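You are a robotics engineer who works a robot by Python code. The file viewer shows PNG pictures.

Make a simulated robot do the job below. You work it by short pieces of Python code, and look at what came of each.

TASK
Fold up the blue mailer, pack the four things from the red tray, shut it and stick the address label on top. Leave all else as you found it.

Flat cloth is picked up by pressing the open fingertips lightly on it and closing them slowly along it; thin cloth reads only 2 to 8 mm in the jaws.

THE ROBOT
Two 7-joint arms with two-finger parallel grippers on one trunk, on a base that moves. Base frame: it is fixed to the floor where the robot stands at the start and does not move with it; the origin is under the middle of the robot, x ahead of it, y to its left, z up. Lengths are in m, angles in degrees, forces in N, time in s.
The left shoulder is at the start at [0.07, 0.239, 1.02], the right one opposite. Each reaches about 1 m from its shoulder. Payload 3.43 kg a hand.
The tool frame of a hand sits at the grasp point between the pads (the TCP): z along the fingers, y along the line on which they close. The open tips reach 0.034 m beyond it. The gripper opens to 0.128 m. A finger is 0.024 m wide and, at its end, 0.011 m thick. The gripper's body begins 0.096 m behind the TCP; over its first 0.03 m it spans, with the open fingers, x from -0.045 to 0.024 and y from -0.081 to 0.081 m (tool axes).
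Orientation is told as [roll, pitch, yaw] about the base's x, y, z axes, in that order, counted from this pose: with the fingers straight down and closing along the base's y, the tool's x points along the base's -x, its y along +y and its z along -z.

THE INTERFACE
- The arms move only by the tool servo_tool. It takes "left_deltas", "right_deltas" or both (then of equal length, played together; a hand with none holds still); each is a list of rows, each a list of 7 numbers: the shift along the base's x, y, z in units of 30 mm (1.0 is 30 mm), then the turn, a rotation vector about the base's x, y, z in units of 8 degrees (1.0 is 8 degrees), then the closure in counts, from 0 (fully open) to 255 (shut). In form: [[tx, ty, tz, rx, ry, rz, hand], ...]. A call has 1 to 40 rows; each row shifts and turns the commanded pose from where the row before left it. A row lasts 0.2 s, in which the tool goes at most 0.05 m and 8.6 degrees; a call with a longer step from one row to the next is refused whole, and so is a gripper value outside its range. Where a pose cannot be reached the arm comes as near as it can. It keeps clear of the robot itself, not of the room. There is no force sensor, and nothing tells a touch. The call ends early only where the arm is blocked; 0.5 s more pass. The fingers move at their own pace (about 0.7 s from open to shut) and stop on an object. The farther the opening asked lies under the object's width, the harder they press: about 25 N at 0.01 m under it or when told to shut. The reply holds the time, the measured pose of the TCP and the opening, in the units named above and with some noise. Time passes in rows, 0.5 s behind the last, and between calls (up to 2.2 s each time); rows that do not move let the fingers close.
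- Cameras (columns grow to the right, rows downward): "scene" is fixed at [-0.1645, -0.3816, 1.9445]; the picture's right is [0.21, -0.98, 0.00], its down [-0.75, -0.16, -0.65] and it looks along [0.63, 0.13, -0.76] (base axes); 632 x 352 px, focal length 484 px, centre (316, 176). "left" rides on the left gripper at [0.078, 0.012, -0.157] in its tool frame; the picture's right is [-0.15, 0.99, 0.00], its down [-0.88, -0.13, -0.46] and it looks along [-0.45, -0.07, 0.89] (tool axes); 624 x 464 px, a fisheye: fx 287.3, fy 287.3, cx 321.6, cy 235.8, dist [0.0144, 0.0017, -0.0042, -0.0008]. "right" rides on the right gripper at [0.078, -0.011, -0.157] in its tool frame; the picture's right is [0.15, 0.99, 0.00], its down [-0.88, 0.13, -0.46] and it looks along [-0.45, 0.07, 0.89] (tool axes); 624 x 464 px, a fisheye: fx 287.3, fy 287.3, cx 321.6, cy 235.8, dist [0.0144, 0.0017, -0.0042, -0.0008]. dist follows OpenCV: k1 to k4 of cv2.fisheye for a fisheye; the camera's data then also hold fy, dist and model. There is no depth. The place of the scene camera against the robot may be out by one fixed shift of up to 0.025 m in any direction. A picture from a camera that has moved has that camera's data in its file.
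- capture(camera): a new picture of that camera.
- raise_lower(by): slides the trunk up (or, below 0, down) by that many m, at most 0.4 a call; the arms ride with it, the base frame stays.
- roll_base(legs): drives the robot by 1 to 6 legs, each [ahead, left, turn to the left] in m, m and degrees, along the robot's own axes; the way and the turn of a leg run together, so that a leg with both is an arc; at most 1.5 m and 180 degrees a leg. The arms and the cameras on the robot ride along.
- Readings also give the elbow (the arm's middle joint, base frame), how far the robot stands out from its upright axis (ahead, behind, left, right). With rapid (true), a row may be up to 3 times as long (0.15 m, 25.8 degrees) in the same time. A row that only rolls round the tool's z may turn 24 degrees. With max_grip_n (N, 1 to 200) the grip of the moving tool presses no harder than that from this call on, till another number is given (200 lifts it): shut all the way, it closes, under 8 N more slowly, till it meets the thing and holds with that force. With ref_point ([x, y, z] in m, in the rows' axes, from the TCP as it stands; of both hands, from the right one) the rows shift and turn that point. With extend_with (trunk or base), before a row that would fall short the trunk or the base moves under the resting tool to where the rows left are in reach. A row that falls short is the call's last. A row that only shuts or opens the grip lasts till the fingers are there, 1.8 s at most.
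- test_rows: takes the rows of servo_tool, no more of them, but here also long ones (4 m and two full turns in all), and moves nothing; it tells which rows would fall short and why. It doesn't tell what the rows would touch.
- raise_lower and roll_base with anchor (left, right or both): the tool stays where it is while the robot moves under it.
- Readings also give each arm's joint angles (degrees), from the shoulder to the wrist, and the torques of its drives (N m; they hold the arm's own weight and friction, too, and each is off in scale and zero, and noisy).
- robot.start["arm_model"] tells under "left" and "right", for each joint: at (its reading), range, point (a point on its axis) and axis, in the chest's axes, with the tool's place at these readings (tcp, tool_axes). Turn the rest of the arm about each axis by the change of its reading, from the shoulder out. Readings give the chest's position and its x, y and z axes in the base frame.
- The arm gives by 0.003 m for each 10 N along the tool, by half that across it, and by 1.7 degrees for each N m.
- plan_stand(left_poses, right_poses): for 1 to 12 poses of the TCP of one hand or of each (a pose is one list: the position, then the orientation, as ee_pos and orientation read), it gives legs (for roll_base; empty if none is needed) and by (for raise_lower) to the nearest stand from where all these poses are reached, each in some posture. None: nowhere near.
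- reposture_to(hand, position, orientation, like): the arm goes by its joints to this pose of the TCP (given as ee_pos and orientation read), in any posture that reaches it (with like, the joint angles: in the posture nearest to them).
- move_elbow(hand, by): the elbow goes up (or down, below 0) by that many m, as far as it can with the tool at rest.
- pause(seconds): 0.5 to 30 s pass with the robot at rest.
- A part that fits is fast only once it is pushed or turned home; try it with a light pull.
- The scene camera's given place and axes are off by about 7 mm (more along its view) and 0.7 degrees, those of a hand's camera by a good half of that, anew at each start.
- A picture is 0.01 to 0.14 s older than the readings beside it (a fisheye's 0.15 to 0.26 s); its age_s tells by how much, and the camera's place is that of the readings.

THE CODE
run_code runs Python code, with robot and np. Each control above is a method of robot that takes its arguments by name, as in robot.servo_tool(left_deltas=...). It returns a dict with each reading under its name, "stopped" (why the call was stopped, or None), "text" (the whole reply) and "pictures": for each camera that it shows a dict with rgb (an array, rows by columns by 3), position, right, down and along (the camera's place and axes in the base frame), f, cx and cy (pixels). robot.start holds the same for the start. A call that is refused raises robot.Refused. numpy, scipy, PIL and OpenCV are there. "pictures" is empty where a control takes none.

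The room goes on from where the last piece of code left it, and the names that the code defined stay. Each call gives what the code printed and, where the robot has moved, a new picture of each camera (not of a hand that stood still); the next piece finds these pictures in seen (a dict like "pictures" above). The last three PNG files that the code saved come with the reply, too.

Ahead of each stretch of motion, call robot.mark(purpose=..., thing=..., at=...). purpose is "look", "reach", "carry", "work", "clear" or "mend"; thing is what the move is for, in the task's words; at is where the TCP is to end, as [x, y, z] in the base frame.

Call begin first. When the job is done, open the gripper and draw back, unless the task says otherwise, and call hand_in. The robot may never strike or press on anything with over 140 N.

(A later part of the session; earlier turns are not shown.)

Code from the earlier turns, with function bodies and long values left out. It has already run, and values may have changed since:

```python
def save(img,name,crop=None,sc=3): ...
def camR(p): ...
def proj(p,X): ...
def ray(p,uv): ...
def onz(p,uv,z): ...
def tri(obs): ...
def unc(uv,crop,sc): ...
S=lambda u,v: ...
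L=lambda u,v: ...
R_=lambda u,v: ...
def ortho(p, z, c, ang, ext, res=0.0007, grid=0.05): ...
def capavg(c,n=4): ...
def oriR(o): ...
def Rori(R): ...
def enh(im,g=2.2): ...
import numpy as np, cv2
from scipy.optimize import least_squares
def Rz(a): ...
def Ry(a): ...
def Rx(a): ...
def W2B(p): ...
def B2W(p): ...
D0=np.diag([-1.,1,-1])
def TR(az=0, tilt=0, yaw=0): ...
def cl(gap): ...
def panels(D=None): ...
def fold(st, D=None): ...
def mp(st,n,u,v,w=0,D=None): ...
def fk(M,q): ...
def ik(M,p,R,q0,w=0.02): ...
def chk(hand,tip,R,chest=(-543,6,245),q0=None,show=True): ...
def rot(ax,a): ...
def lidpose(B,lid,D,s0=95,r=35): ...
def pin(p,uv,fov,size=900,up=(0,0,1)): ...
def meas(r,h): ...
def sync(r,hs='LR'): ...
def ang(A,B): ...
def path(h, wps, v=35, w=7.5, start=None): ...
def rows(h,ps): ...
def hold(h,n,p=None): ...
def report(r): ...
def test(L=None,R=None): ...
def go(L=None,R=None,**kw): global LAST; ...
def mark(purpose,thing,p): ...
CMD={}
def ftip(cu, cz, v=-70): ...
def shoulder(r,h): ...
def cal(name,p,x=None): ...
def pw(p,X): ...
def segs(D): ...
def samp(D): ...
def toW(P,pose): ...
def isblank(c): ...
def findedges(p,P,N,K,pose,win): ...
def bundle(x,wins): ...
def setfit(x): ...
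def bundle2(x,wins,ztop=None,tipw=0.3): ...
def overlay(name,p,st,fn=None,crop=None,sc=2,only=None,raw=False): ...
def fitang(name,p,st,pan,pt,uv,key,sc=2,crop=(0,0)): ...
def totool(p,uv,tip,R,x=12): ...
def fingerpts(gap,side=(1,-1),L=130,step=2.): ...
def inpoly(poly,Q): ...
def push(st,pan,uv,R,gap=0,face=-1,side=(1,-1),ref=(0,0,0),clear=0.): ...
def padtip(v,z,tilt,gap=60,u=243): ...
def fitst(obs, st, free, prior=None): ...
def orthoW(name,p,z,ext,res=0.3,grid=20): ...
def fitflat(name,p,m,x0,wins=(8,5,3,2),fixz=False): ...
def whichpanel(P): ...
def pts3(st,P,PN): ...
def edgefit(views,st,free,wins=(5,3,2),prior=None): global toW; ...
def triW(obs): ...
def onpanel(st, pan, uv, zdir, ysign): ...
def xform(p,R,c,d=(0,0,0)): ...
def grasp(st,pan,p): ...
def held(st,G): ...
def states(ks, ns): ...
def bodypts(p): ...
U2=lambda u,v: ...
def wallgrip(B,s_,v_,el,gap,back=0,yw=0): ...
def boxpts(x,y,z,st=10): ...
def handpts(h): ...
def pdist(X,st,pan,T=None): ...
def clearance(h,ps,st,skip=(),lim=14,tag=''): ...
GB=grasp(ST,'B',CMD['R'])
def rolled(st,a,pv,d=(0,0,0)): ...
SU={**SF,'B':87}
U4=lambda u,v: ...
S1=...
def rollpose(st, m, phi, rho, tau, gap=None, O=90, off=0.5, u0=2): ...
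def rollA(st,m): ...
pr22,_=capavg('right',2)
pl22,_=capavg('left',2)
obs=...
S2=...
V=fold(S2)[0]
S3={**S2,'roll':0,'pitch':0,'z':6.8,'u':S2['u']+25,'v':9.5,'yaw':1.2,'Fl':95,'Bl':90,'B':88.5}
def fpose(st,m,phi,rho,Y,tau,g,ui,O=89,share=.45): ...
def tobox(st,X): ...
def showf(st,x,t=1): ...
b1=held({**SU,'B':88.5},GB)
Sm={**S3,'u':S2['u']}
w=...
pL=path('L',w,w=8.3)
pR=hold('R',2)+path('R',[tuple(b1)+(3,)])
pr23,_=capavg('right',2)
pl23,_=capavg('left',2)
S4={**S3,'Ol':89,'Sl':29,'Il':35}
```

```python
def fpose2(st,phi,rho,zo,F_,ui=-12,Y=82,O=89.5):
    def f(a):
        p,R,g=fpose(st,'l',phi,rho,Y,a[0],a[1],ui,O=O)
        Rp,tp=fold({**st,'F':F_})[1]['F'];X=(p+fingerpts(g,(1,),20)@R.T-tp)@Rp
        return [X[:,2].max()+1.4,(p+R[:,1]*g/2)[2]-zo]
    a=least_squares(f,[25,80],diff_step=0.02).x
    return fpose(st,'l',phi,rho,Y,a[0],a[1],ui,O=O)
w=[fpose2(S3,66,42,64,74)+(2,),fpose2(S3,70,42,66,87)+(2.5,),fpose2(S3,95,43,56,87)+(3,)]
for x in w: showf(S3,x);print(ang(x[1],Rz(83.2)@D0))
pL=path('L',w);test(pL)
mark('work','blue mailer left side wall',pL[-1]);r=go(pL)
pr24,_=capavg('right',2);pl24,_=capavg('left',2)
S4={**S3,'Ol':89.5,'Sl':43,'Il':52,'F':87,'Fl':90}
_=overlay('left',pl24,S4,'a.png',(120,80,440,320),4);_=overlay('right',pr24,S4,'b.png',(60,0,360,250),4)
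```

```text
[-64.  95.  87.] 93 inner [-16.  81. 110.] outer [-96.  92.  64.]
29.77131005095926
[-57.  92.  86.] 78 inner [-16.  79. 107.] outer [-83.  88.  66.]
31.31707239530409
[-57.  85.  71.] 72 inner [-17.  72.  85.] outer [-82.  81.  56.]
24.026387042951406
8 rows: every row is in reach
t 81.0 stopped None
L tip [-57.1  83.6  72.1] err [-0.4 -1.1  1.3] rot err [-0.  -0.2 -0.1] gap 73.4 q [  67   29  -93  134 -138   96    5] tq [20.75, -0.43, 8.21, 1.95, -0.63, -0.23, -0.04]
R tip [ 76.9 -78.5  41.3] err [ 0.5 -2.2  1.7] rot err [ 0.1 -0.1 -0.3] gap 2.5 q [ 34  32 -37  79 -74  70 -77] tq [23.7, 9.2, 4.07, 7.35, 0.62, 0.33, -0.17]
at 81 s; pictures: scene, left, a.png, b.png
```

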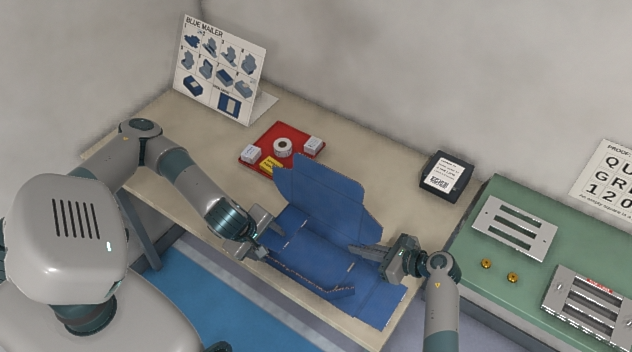

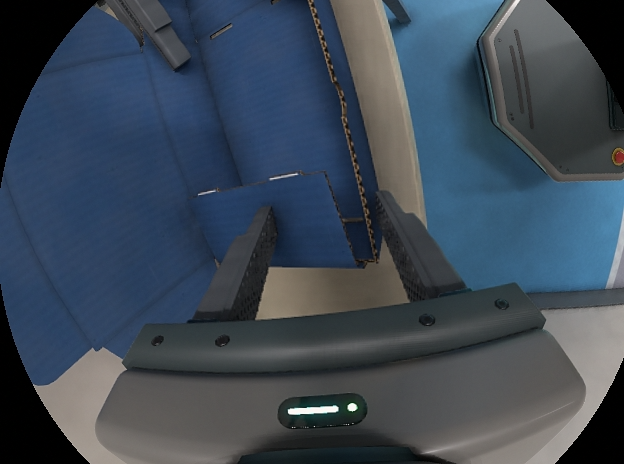

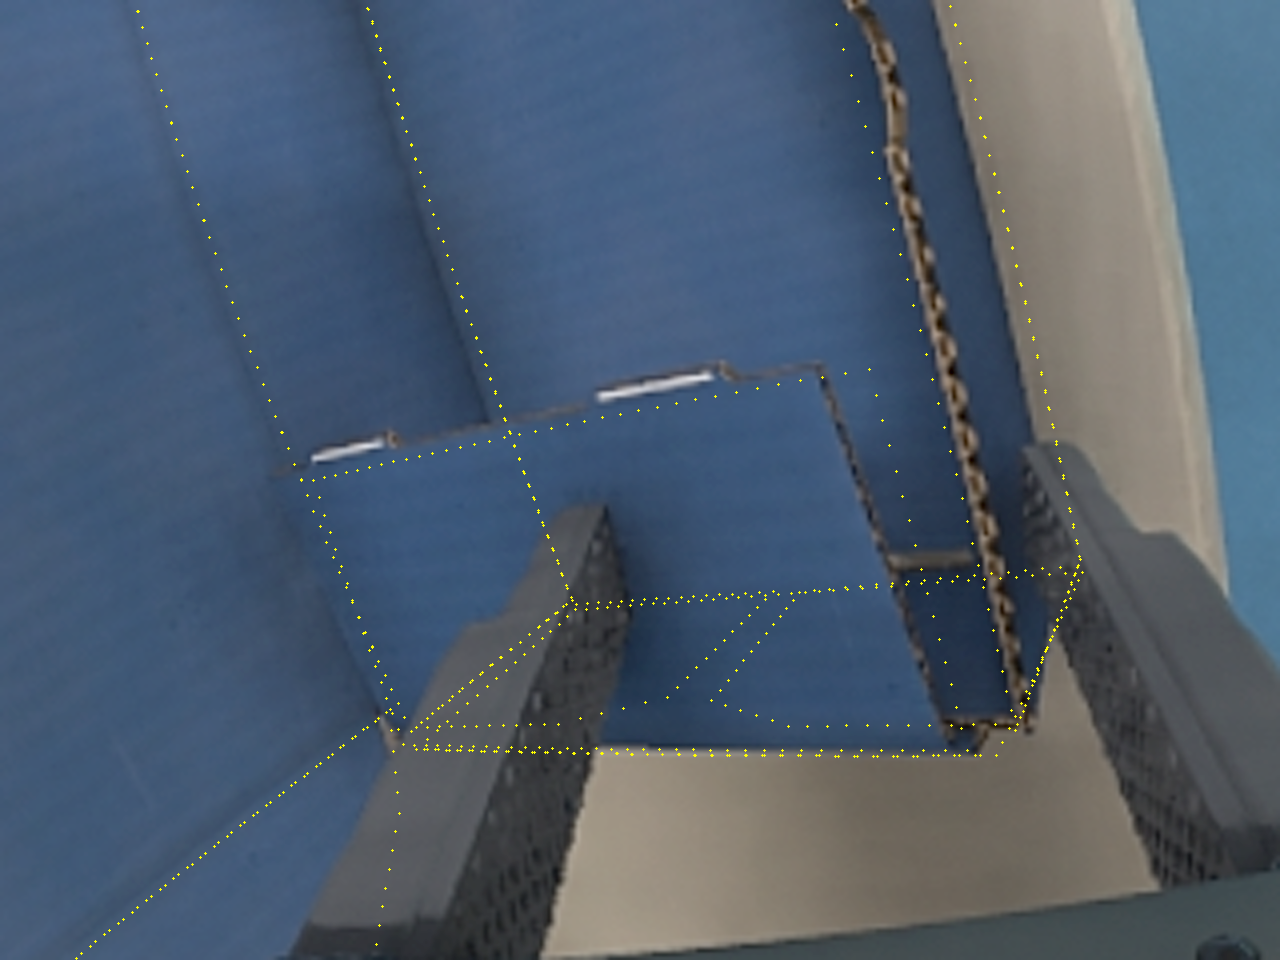

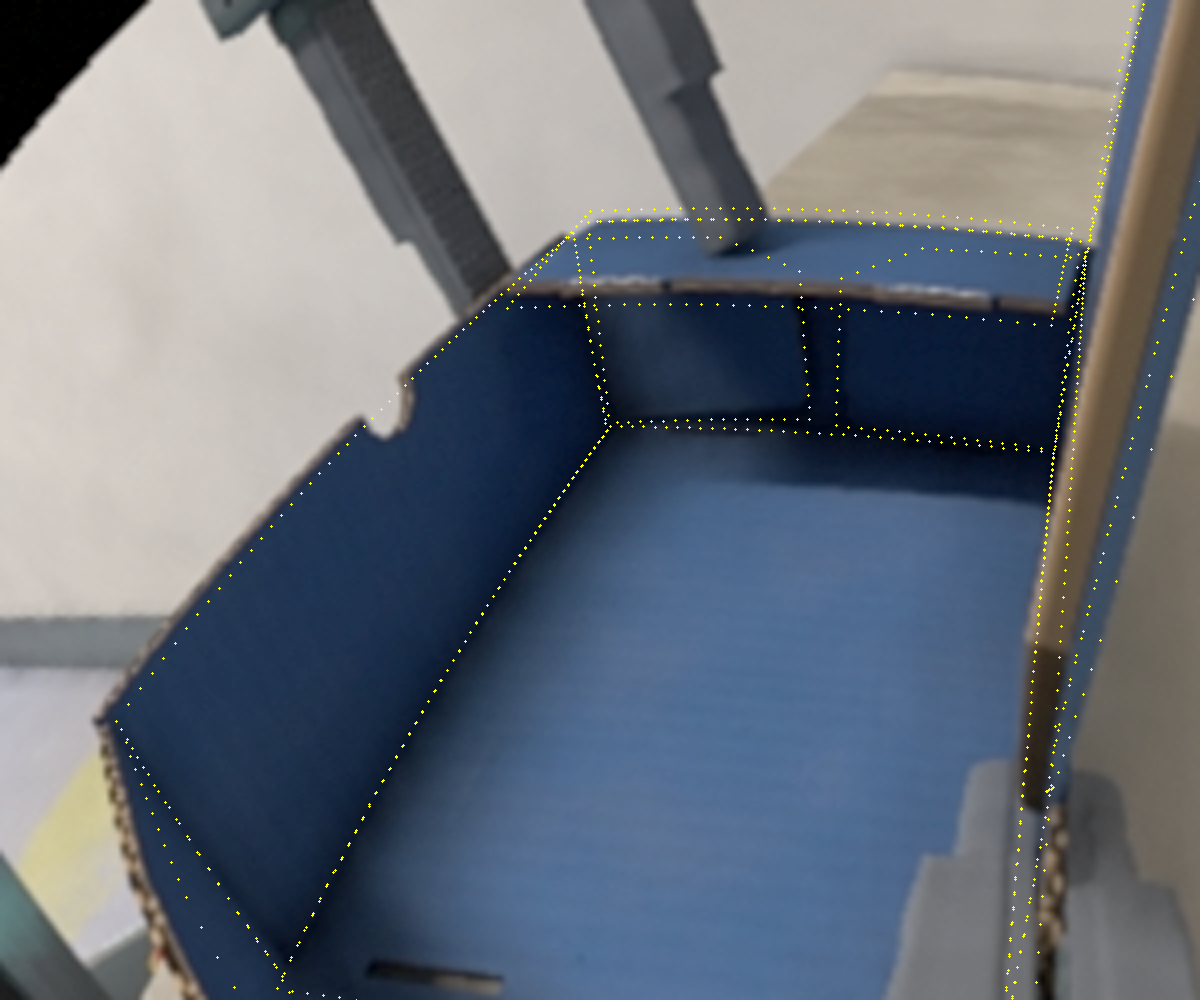

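```python
c2=(120,80);V4=lambda u,v:unc((u,v),c2,4)
obs=[('left',pl24,'Il',(-70.9,269.1,0),V4(819,366)),('left',pl24,'Il',(70.9,269.1,0),V4(278,472)),('left',pl24,'F',(-149.1,115),V4(1026,724)),('left',pl24,'F',(-149.1,11),V4(893,147)),('left',pl24,'Ol',(-76.4,193.2,-1.4),V4(981,750)),('left',pl24,'base',(25.5,-113,1.4),(232,25)),('left',pl24,'base',(57,-113,1.4),(210,37)),('left',pl24,'lid',(298.5,106.8),(97,349)),('left',pl24,'B',(149.1,-115),(141,47))]
S5=fitst(obs,S4,['u','v','yaw','F','Ol','Il','lid','z'],prior={'z':1})
obs=[('right',pr24,'Il',(70.9,269.1,0),U4(1055,307)),('right',pr24,'F',(-149.1,-115),U4(99,720)),('right',pr24,'base',(-75,113.6,1.4),U4(607,425)),('right',pr24,'base',(-75,-113.6,1.4),U4(283,965)),('right',pr24,'Bl',(79.4,187.2),U4(843,426)),('right',pr24,'Fl',(-79.4,187.2),U4(805,408))]
_=fitst(obs,S4,['u','yaw','F','Il','roll'])
_=overlay('left',pl24,S5,'a.png',(120,80,440,320),4)
```

```text
{'u': -2.1, 'v': 10.2, 'yaw': 0.9, 'F': 81.9, 'Ol': 92.4, 'Il': 42.7, 'lid': -4.3, 'z': 6.1} [ 1.5 -0.1 -0.3  1.4  0.7  1.7 -0.5 -0.2 -2.  -0.7 -1.1 -1.  -0.2  0.5 -0.1  0.1  2.  -0.4 -0.7]
{'u': -6.2, 'yaw': 0.7, 'F': 83.9, 'Il': 47.5, 'roll': 0.1} [-0.6 -0.1 -0.1  0.1  0.8  0.5  0.3 -0.  -1.5 -0.3  1.1 -0. ]
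at 81 s; pictures: a.png
```

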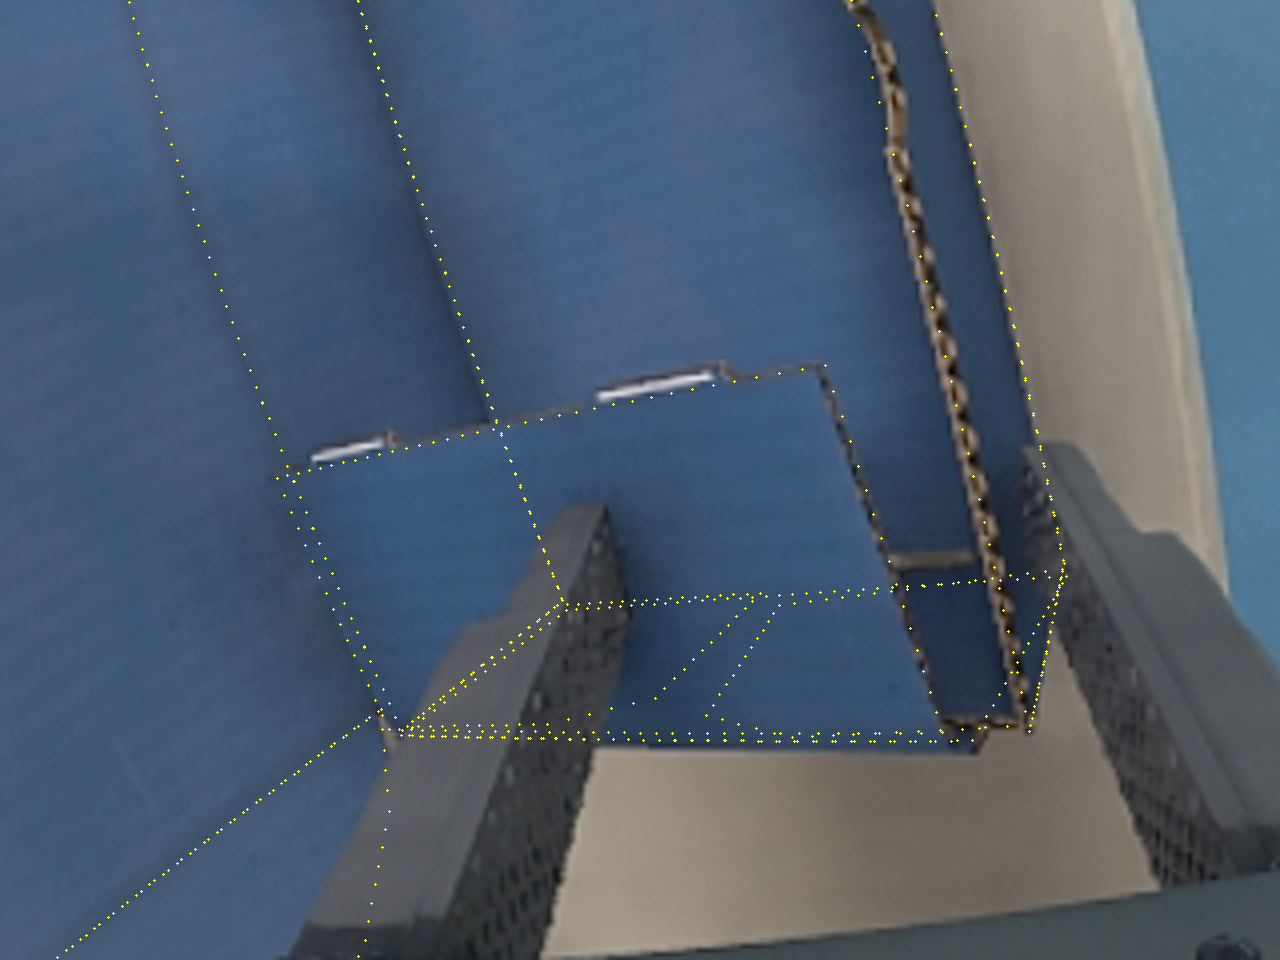

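```python
S5={**S4,'u':-2.8,'v':9.8,'yaw':0.9,'z':6.5}
w=[fpose2(S5,110,45,52,88,ui=-15,O=89)+(1.5,),fpose2(S5,135,48,38,88,ui=-15,O=89)+(2.5,)]
for x in w: showf(S5,x);print(ang(x[1],Rz(83)@D0))
pL=path('L',w);test(pL)
mark('work','blue mailer left side wall',pL[-1]);r=go(pL)
pr25,_=capavg('right',2);pl25,_=capavg('left',2)
S6={**S5,'Ol':89,'Sl':61,'Il':74,'F':87}
_=overlay('left',pl25,S6,'a.png',(120,80,440,320),4);_=overlay('right',pr25,S6,'b.png',(60,0,360,250),4,raw=True)
```

```text
[-54.  84.  64.] 67 inner [-20.  70.  76.] outer [-81.  79.  52.]
21.159533807924895
[-54.  85.  48.] 65 inner [-20.  72.  58.] outer [-81.  81.  38.]
17.89365798019093
4 rows: every row is in reach
t 82.5 stopped None
L tip [-55.9  84.6  52.4] err [-1.7 -0.8  4.5] rot err [-0.1 -0.5 -0. ] gap 64.9 q [  67   30  -92  129 -133   92    1] tq [20.12, 0.33, 7.95, 1.8, -0.23, -0.05, -0.05]
R tip [ 77.  -78.2  42.7] err [ 0.7 -1.9  3.1] rot err [ 0.1 -0.1 -0.2] gap 2.5 q [ 34  32 -37  79 -74  70 -77] tq [23.83, 9.59, 4.59, 7.95, 0.56, -0.23, 0.11]
at 83 s; pictures: scene, left, a.png, b.png
```

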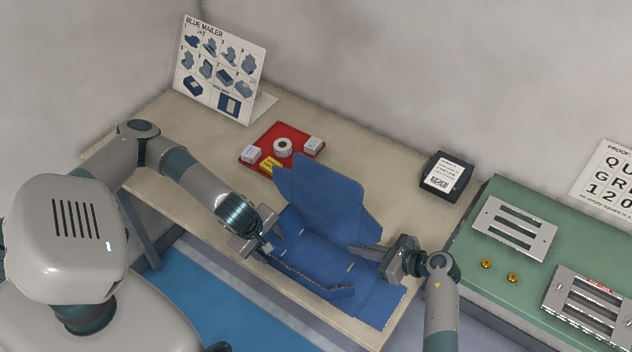

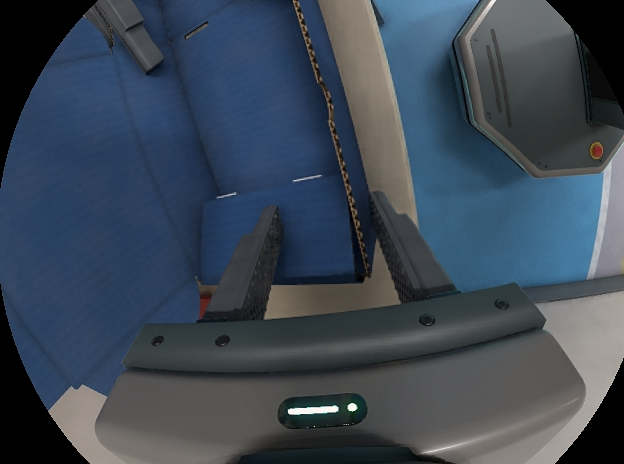

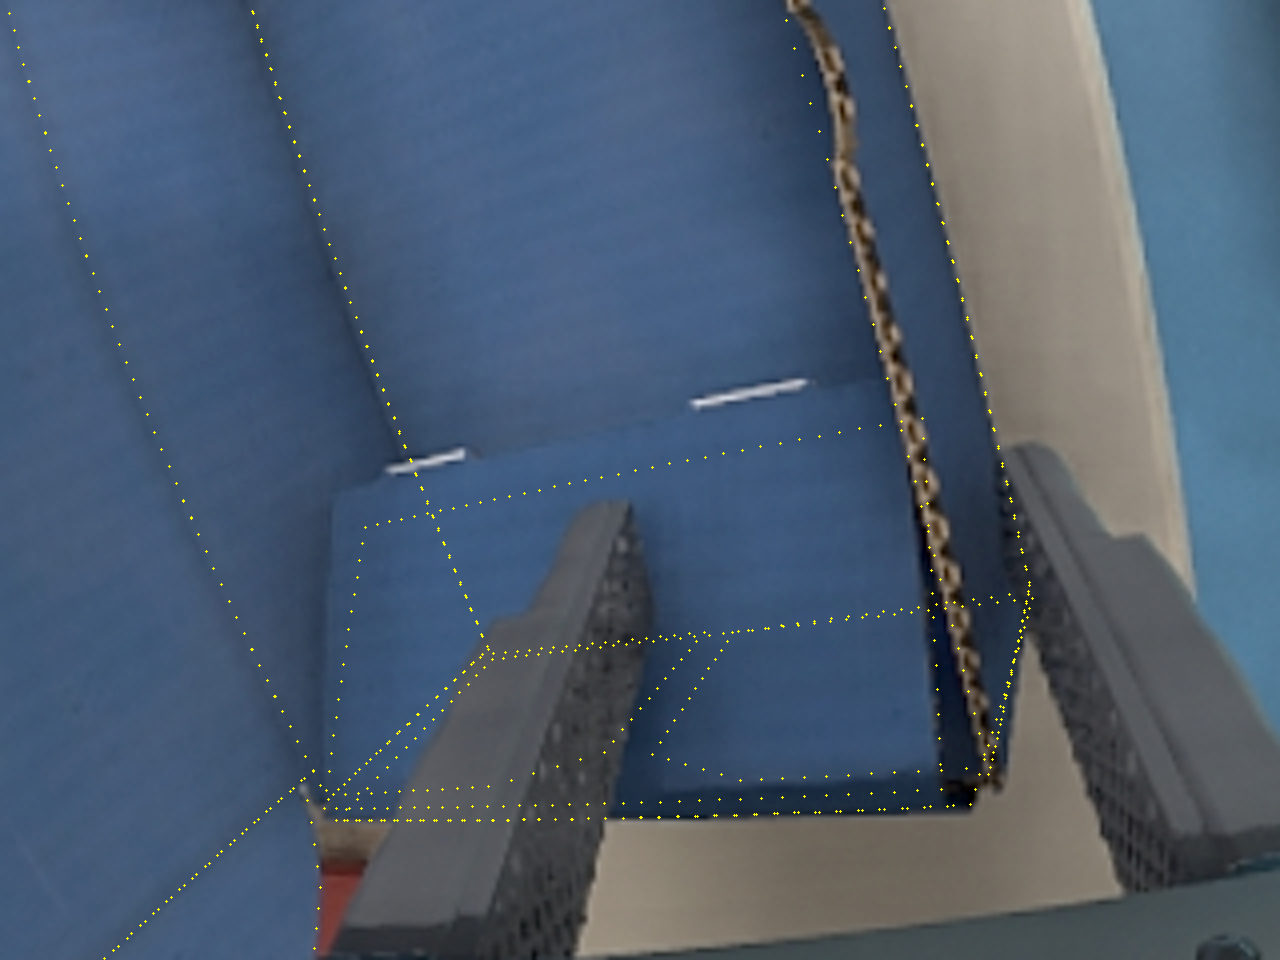

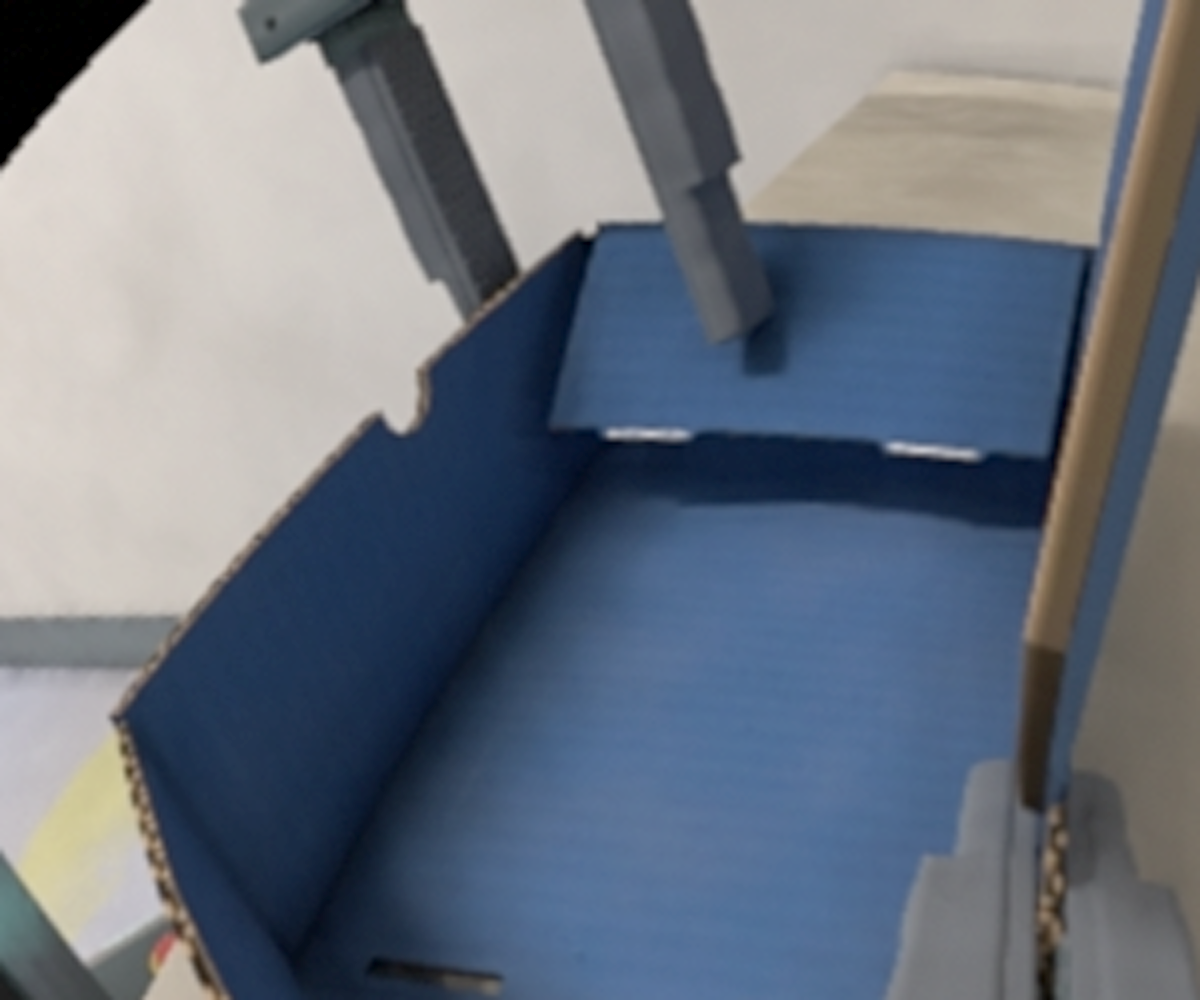

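```python
obs=[('left',pl25,'Il',(-41,272,-1.4),V4(750,393)),('left',pl25,'Il',(41,272,-1.4),V4(427,462)),('left',pl25,'Il',(70.9,269.1,-1.4),V4(334,492)),('left',pl25,'F',(-149.1,115),V4(995,783)),('left',pl25,'Ol',(-76.4,193.2,-1.4),V4(973,809)),('left',pl25,'base',(25.5,-113,1.4),(208,24)),('left',pl25,'base',(57,-113,1.4),(185,37)),('left',pl25,'lid',(298.5,106.8),(77,387)),('left',pl25,'B',(149.1,-115),(112,50))]
S6=fitst(obs,S6,['u','v','yaw','F','Ol','Il','lid'])
t_,R_t,g_=CMD['L'];piv=t_+R_t@[-12,-g_/2,0];print('pivot',tobox(S6,piv))
def pivpose(piv,Y,tau,g,yaw=0.9):
    R=Rz(yaw+Y)@TR(-90,tau,0);return (piv-R@[-12,-g/2,0],R,g)
S7={**S6,'F':80}
def outerclear(x,st):
    X=x[0]+fingerpts(x[2],(1,),step=4)@x[1].T;T=fold(st)[1];return min(pdist(X,st,n,T) for n in('F','Fl','Ol','Sl'))
for Y in (82,72,62,52,42,32,22,12,0):
    print(Y,next(g for g in range(30,128) if outerclear(pivpose(piv,Y,16,g),S7)>6 and all(outerclear(pivpose(piv,Y,16,g+d),S7)>6 for d in(5,12,20,30,45))))
```

```text
{'u': -3.6, 'v': 12.1, 'yaw': 0.8, 'F': 86.9, 'Ol': 93.3, 'Il': 62.5, 'lid': -4.3} [ 0.5 -0.3 -0.6  0.9 -0.2  2.1  0.   0.4 -0.4 -3.3 -0.1 -0.6 -0.2  1.6  1.  -0.6  1.6 -1.8]
pivot [-17.4206  81.6839  57.8414]
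82 76
72 79
62 83
52 82
42 79
32 68
22 58
12 50
0 44
at 83 s; pictures: none, as the robot has not moved
```

```python
w=[pivpose(piv,79,17.5,79)+(1.5,),pivpose(piv,63,16.5,88),pivpose(piv,45,16,86),pivpose(piv,30,15,72),pivpose(piv,15,14,56),pivpose(piv,0,13,42)]
pL=path('L',w,w=8.2);print(len(pL),[round(outerclear(x,S7)) for x in pL]);test(pL)
mark('work','blue mailer left side wall',pL[-1]);r=go(pL)
pr26,_=capavg('right',2);pl26,_=capavg('left',2)
_=overlay('left',pl26,S6,'a.png',(150,60,470,320),4);_=overlay('right',pr26,S6,'b.png',(60,0,360,250),4,raw=True)
```

```text
12 [4, 9, 11, 11, 12, 12, 11, 12, 12, 10, 8, 5]
12 rows: every row is in reach
t 85.5 stopped None
L tip [-35.6 113.1  55.8] err [-1.1 -0.7  2.7] rot err [-0.4 -0.1 -0. ] gap 42.8 q [  80   39 -102  117 -103   64 -100] tq [22.79, 0.74, 9.36, -0.01, -0.37, 0.25, 0.03]
R tip [ 75.2 -75.4  41.6] err [-1.2  0.9  2. ] rot err [-0.   0.  -0.2] gap 2.5 q [ 34  32 -37  78 -74  70 -77] tq [23.59, 9.81, 5.72, 6.33, 0.45, -0.18, -0.06]
at 86 s; pictures: scene, left, a.png, b.png
```

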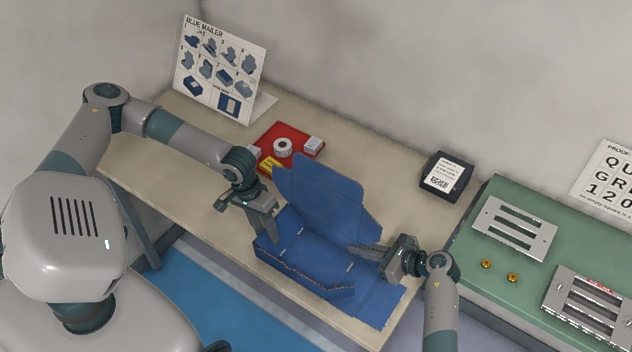

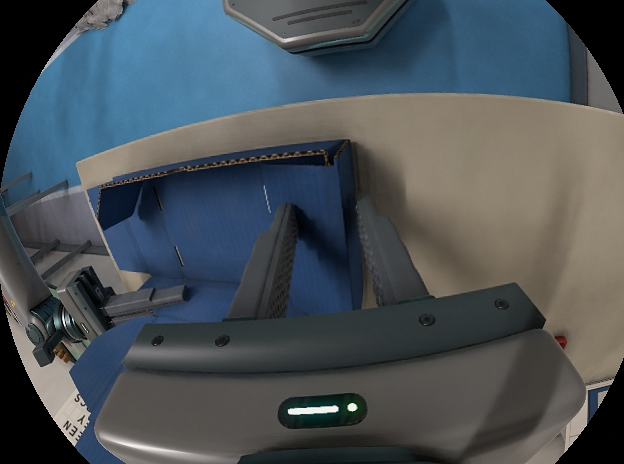

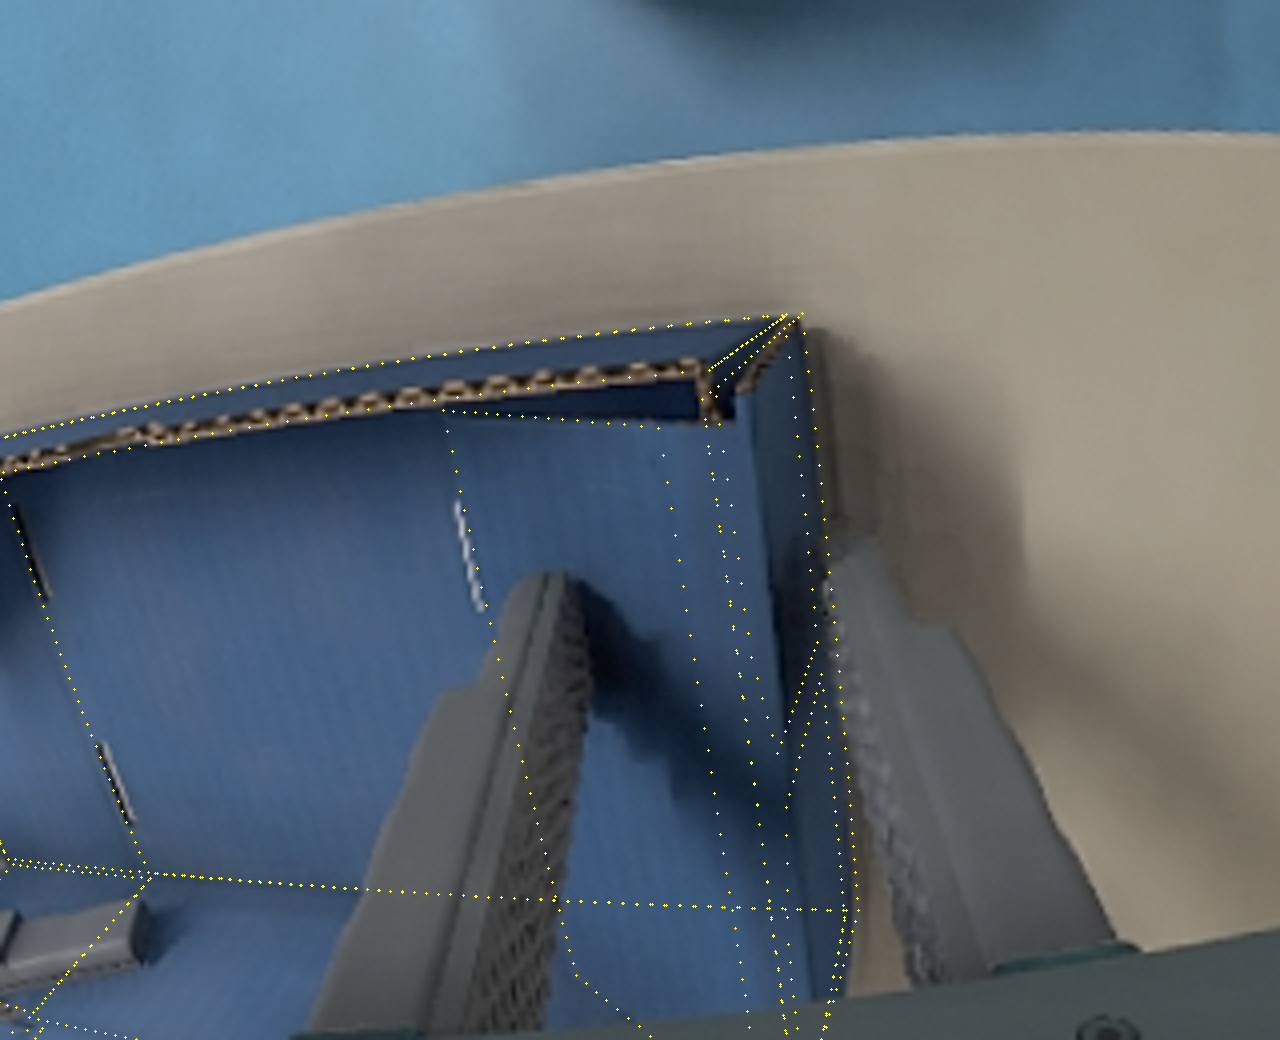

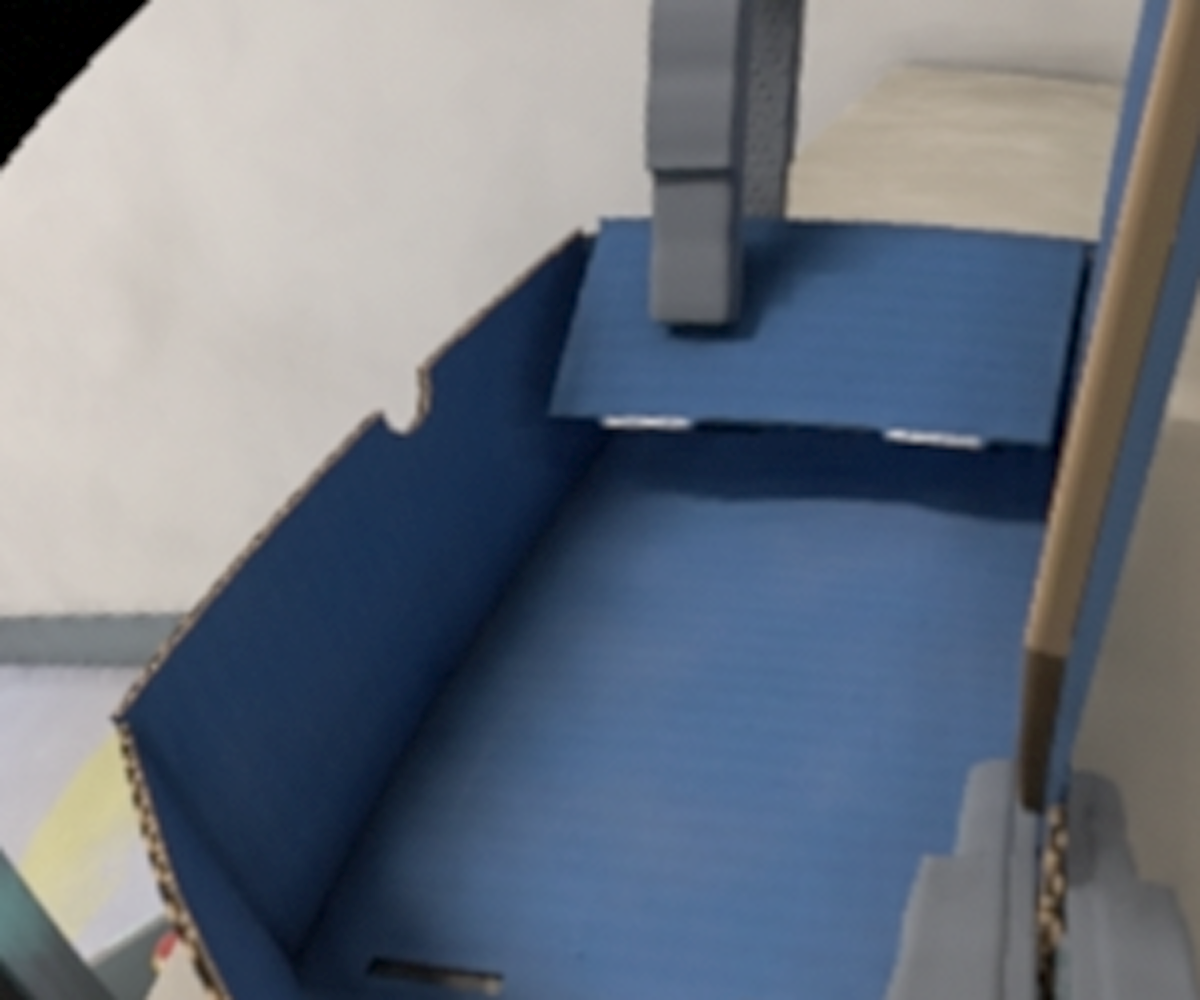

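```python
S7={**S6,'F':86,'v':11.5}
w=[rollpose(S7,'l',140,45,10,off=.5,u0=-29)+(2,),rollpose(S7,'l',160,47,5,off=.3,u0=-29)+(2,),rollpose(S7,'l',176,49,1,off=0,u0=-29)+(2,)]
for x in w: showf(S7,x)
pe=w[-1][0].copy();pe[1]=mp(S7,'base',-29,114.8)[1];pe[2]-=2
w.append((pe,Rz(S7['yaw'])@D0,0,2))
pL=path('L',w)
mark('work','blue mailer left side wall',pL[-1]);r=go(pL,max_grip_n=20)
pr27,_=capavg('right',2);pl27,_=capavg('left',2)
S8={**S7,'Ol':90,'Sl':90,'Il':90}
_=overlay('left',pl27,S8,'a.png',(230,100,430,320),5,raw=True);_=overlay('right',pr27,S8,'b.png',(180,30,350,150),7,only=['Il'])
```

```text
[-34. 113.  49.] 37 inner [-29.  84.  52.] outer [-29. 120.  45.]
[-34. 118.  39.] 25 inner [-29.  95.  40.] outer [-29. 120.  38.]
[-34. 124.  33.] 13 inner [-29. 107.  33.] outer [-29. 120.  33.]
t 87.7 stopped None
L tip [-33.9 117.9  43. ] err [ 0.3 -8.  12. ] rot err [-1.8 -0.2 -0.3] gap 20.4 q [  82   32 -105  114 -104   74  -95] tq [16.76, 3.46, 0.39, -3.39, -0.81, 2.47, -0.12]
R tip [ 75.3 -77.   42.3] err [-1.  -0.8  2.7] rot err [ 0.  -0.1 -0.2] gap 2.5 q [ 34  32 -38  78 -74  70 -77] tq [22.9, 10.67, 5.01, 6.88, 0.55, 0.51, -0.06]
at 88 s; pictures: scene, left, a.png, b.png
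```

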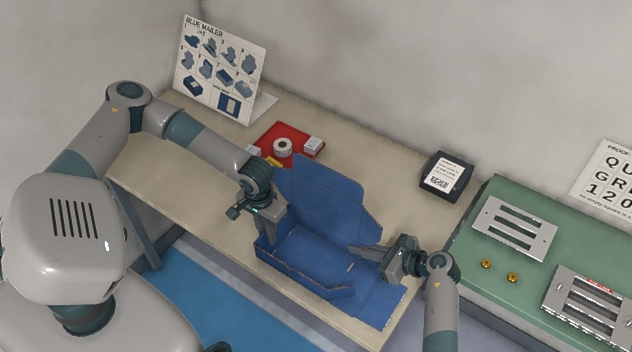

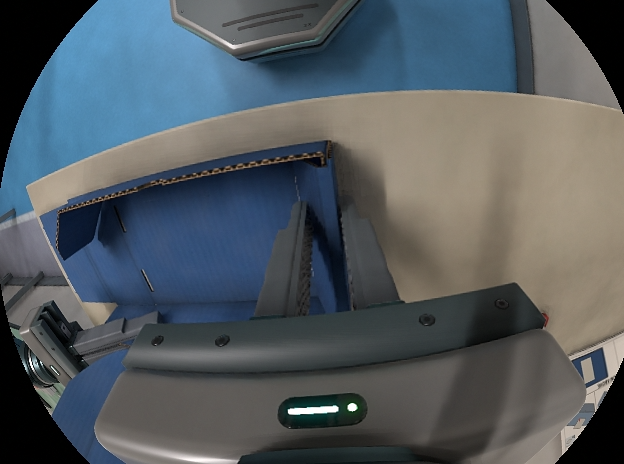

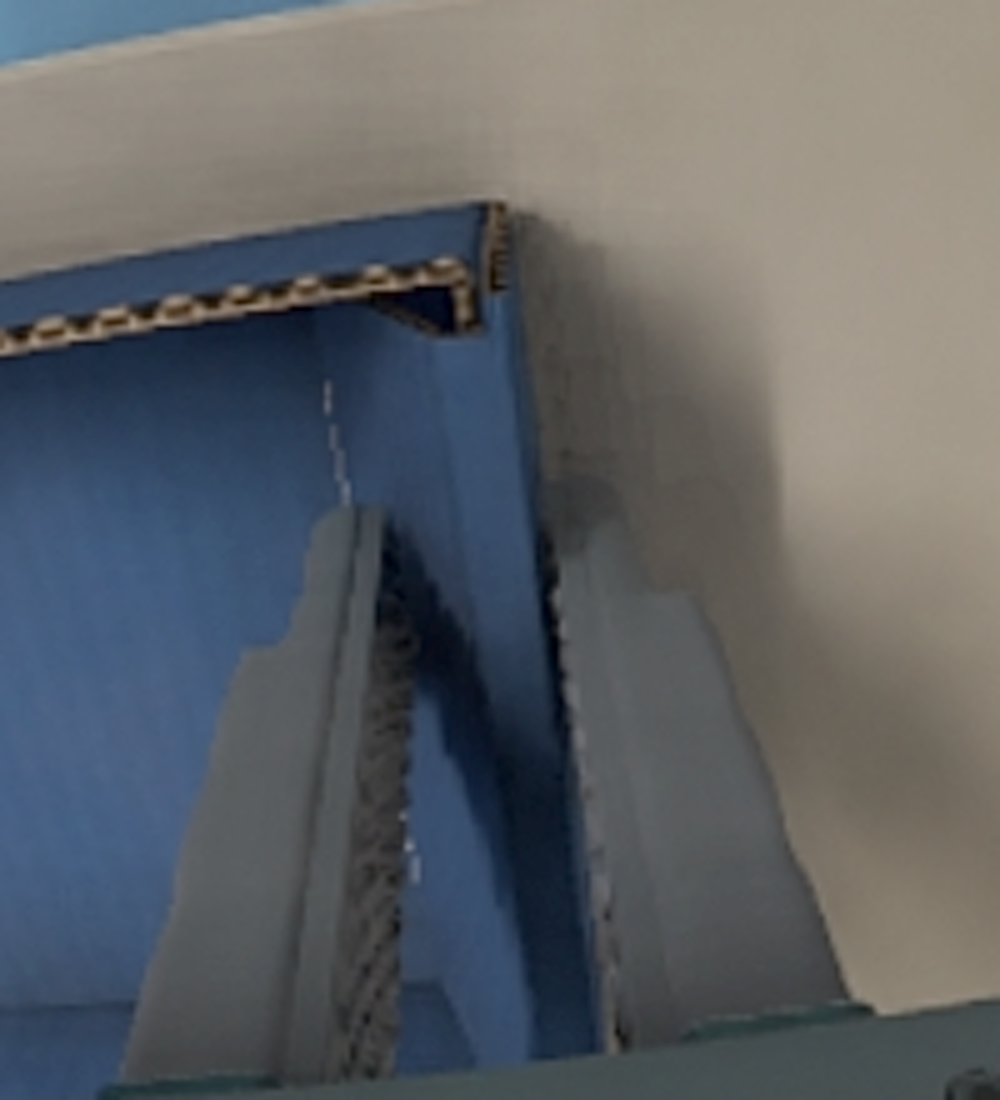

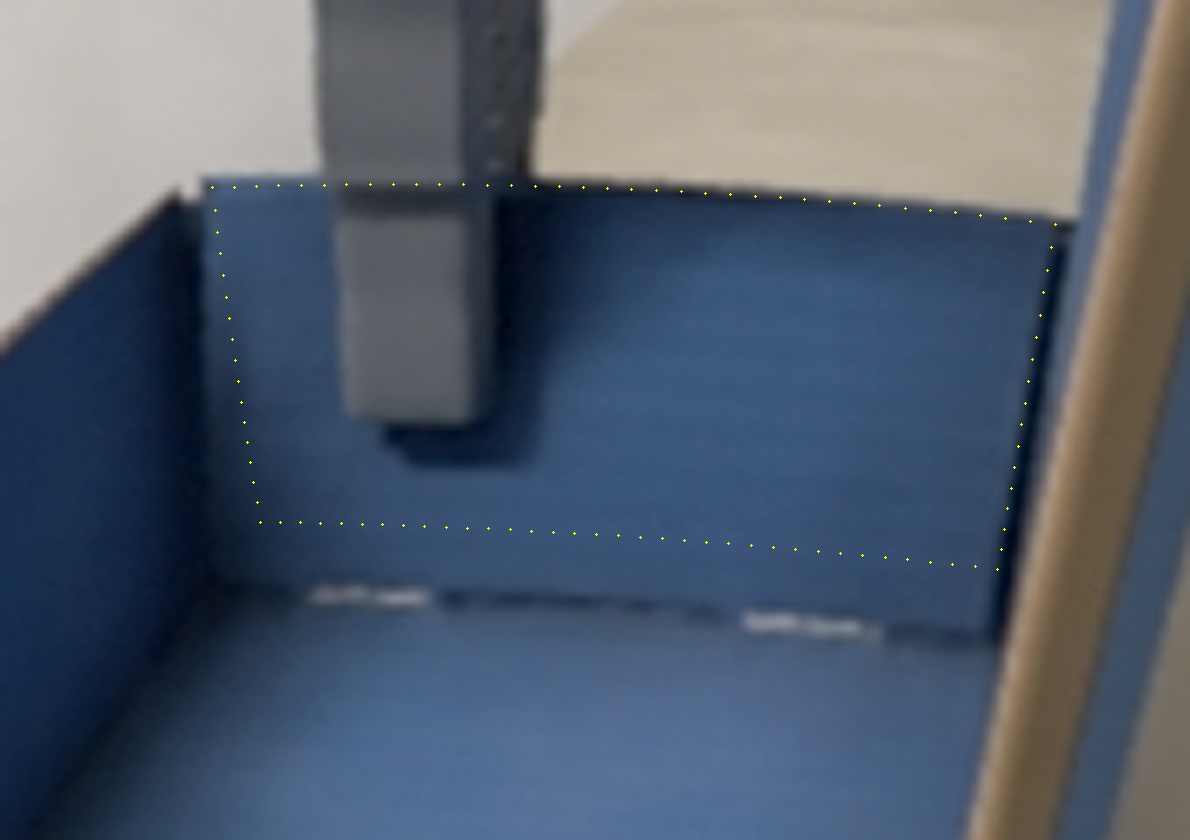

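```python
c3=(180,30);c4=(230,100)
X1=triW([('right',pr27,unc((370,598),c3,7)),('left',pl27,unc((336,440),c4,5))]);print(tobox(S8,X1))
X2=triW([('right',pr27,unc((808,626),c3,7)),('left',pl27,unc((412,850),c4,5))]);print(tobox(S8,X2))
X3=triW([('right',pr27,unc((203,183),c3,7)),('left',pl27,unc((437,338),c4,5))]);print(tobox(S8,X3))
for z in(8,10,12): print(z,tobox(S8,B2W(onz(cal('right',pr27),unc((370,598),c3,7),W2B((0,0,z))[2]))),tobox(S8,B2W(onz(cal('left',pl27),unc((336,440),c4,5),W2B((0,0,z))[2]))))
pl27b,_=capavg('left',5)
_=overlay('left',pl27b,S8,'a.png',(280,130,360,230),11,only=['Sl','Ol'])
_=overlay('left',pl27b,S8,'b.png',(280,130,360,230),11,raw=True)
```

```text
[-45.4  97.   10.6] [[0.2, -0.1], [-0.1, -0.2]]
[-40.6294  86.0665  10.5578]
[35.2 97.4 11.5] [[0.7, -0.4], [-0.5, -0.9]]
[39.9465 85.3532 11.5334]
[-78.7 121.   82.9] [[0.8, -0.3], [-1.0, -1.5]]
[-73.607 110.537  82.894]
8 [-42.3635  90.3743   8.    ] [-39.6496  85.7328   8.    ]
10 [-41.1296  86.8804  10.    ] [-40.2636  86.0572  10.    ]
12 [-39.8957  83.3866  12.    ] [-40.8777  86.3816  12.    ]
at 88 s; pictures: a.png, b.png
```

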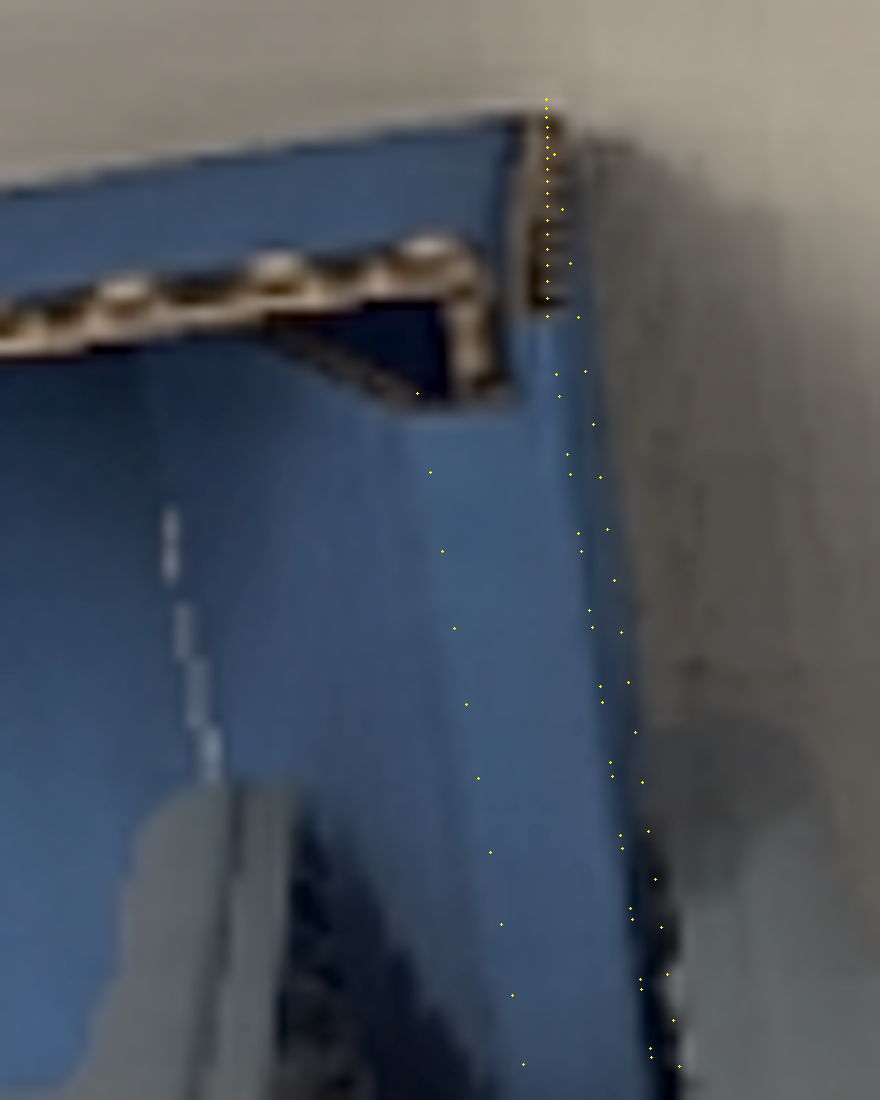

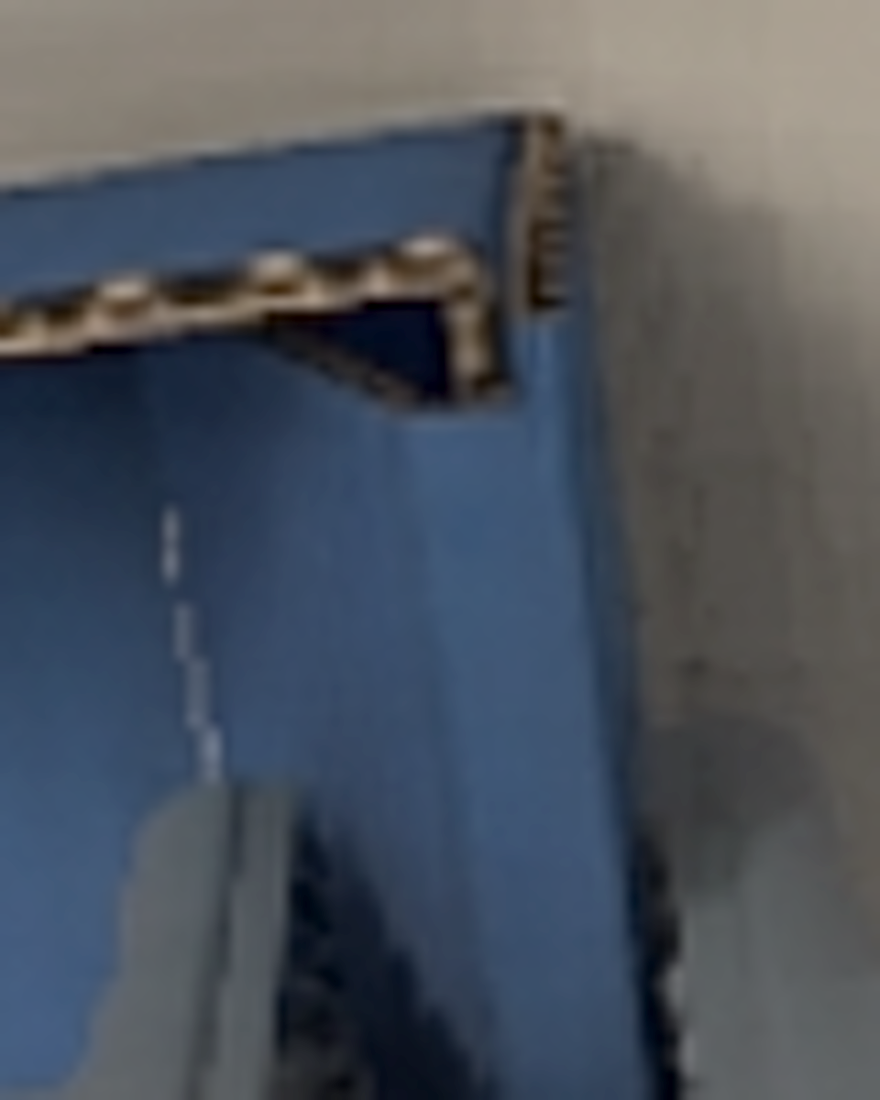

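```python
t_,R_t,g_=CMD['L']
pL=path('L',[((t_[0],121.5,43),R_t,0,2),((t_[0],124.5,45),R_t,0,2)])
mark('work','blue mailer left side wall',pL[-1]);r=go(pL,max_grip_n=20)
pr28,_=capavg('right',2);pl28,_=capavg('left',3)
_=overlay('left',pl28,S8,'a.png',(270,120,380,260),8,raw=True);_=overlay('right',pr28,S8,'b.png',(180,30,350,150),7,only=['Il'])
```

```text
t 88.8 stopped None
L tip [-34.3 121.9  46.8] err [-0.1 -2.6  1.8] rot err [-0.6 -0.1 -0.3] gap 19.6 q [  83   31 -105  114 -104   75  -94] tq [25.64, 1.77, 8.44, -0.15, 0.05, 1.46, 0.01]
R tip [ 74.2 -75.3  42.6] err [-2.2  1.   3. ] rot err [ 0.9  0.1 -0.2] gap 2.5 q [ 34  32 -37  78 -74  70 -77] tq [23.12, 11.9, 6.49, 4.83, -0.01, -0.15, -0.23]
at 89 s; pictures: scene, left, a.png, b.png
```

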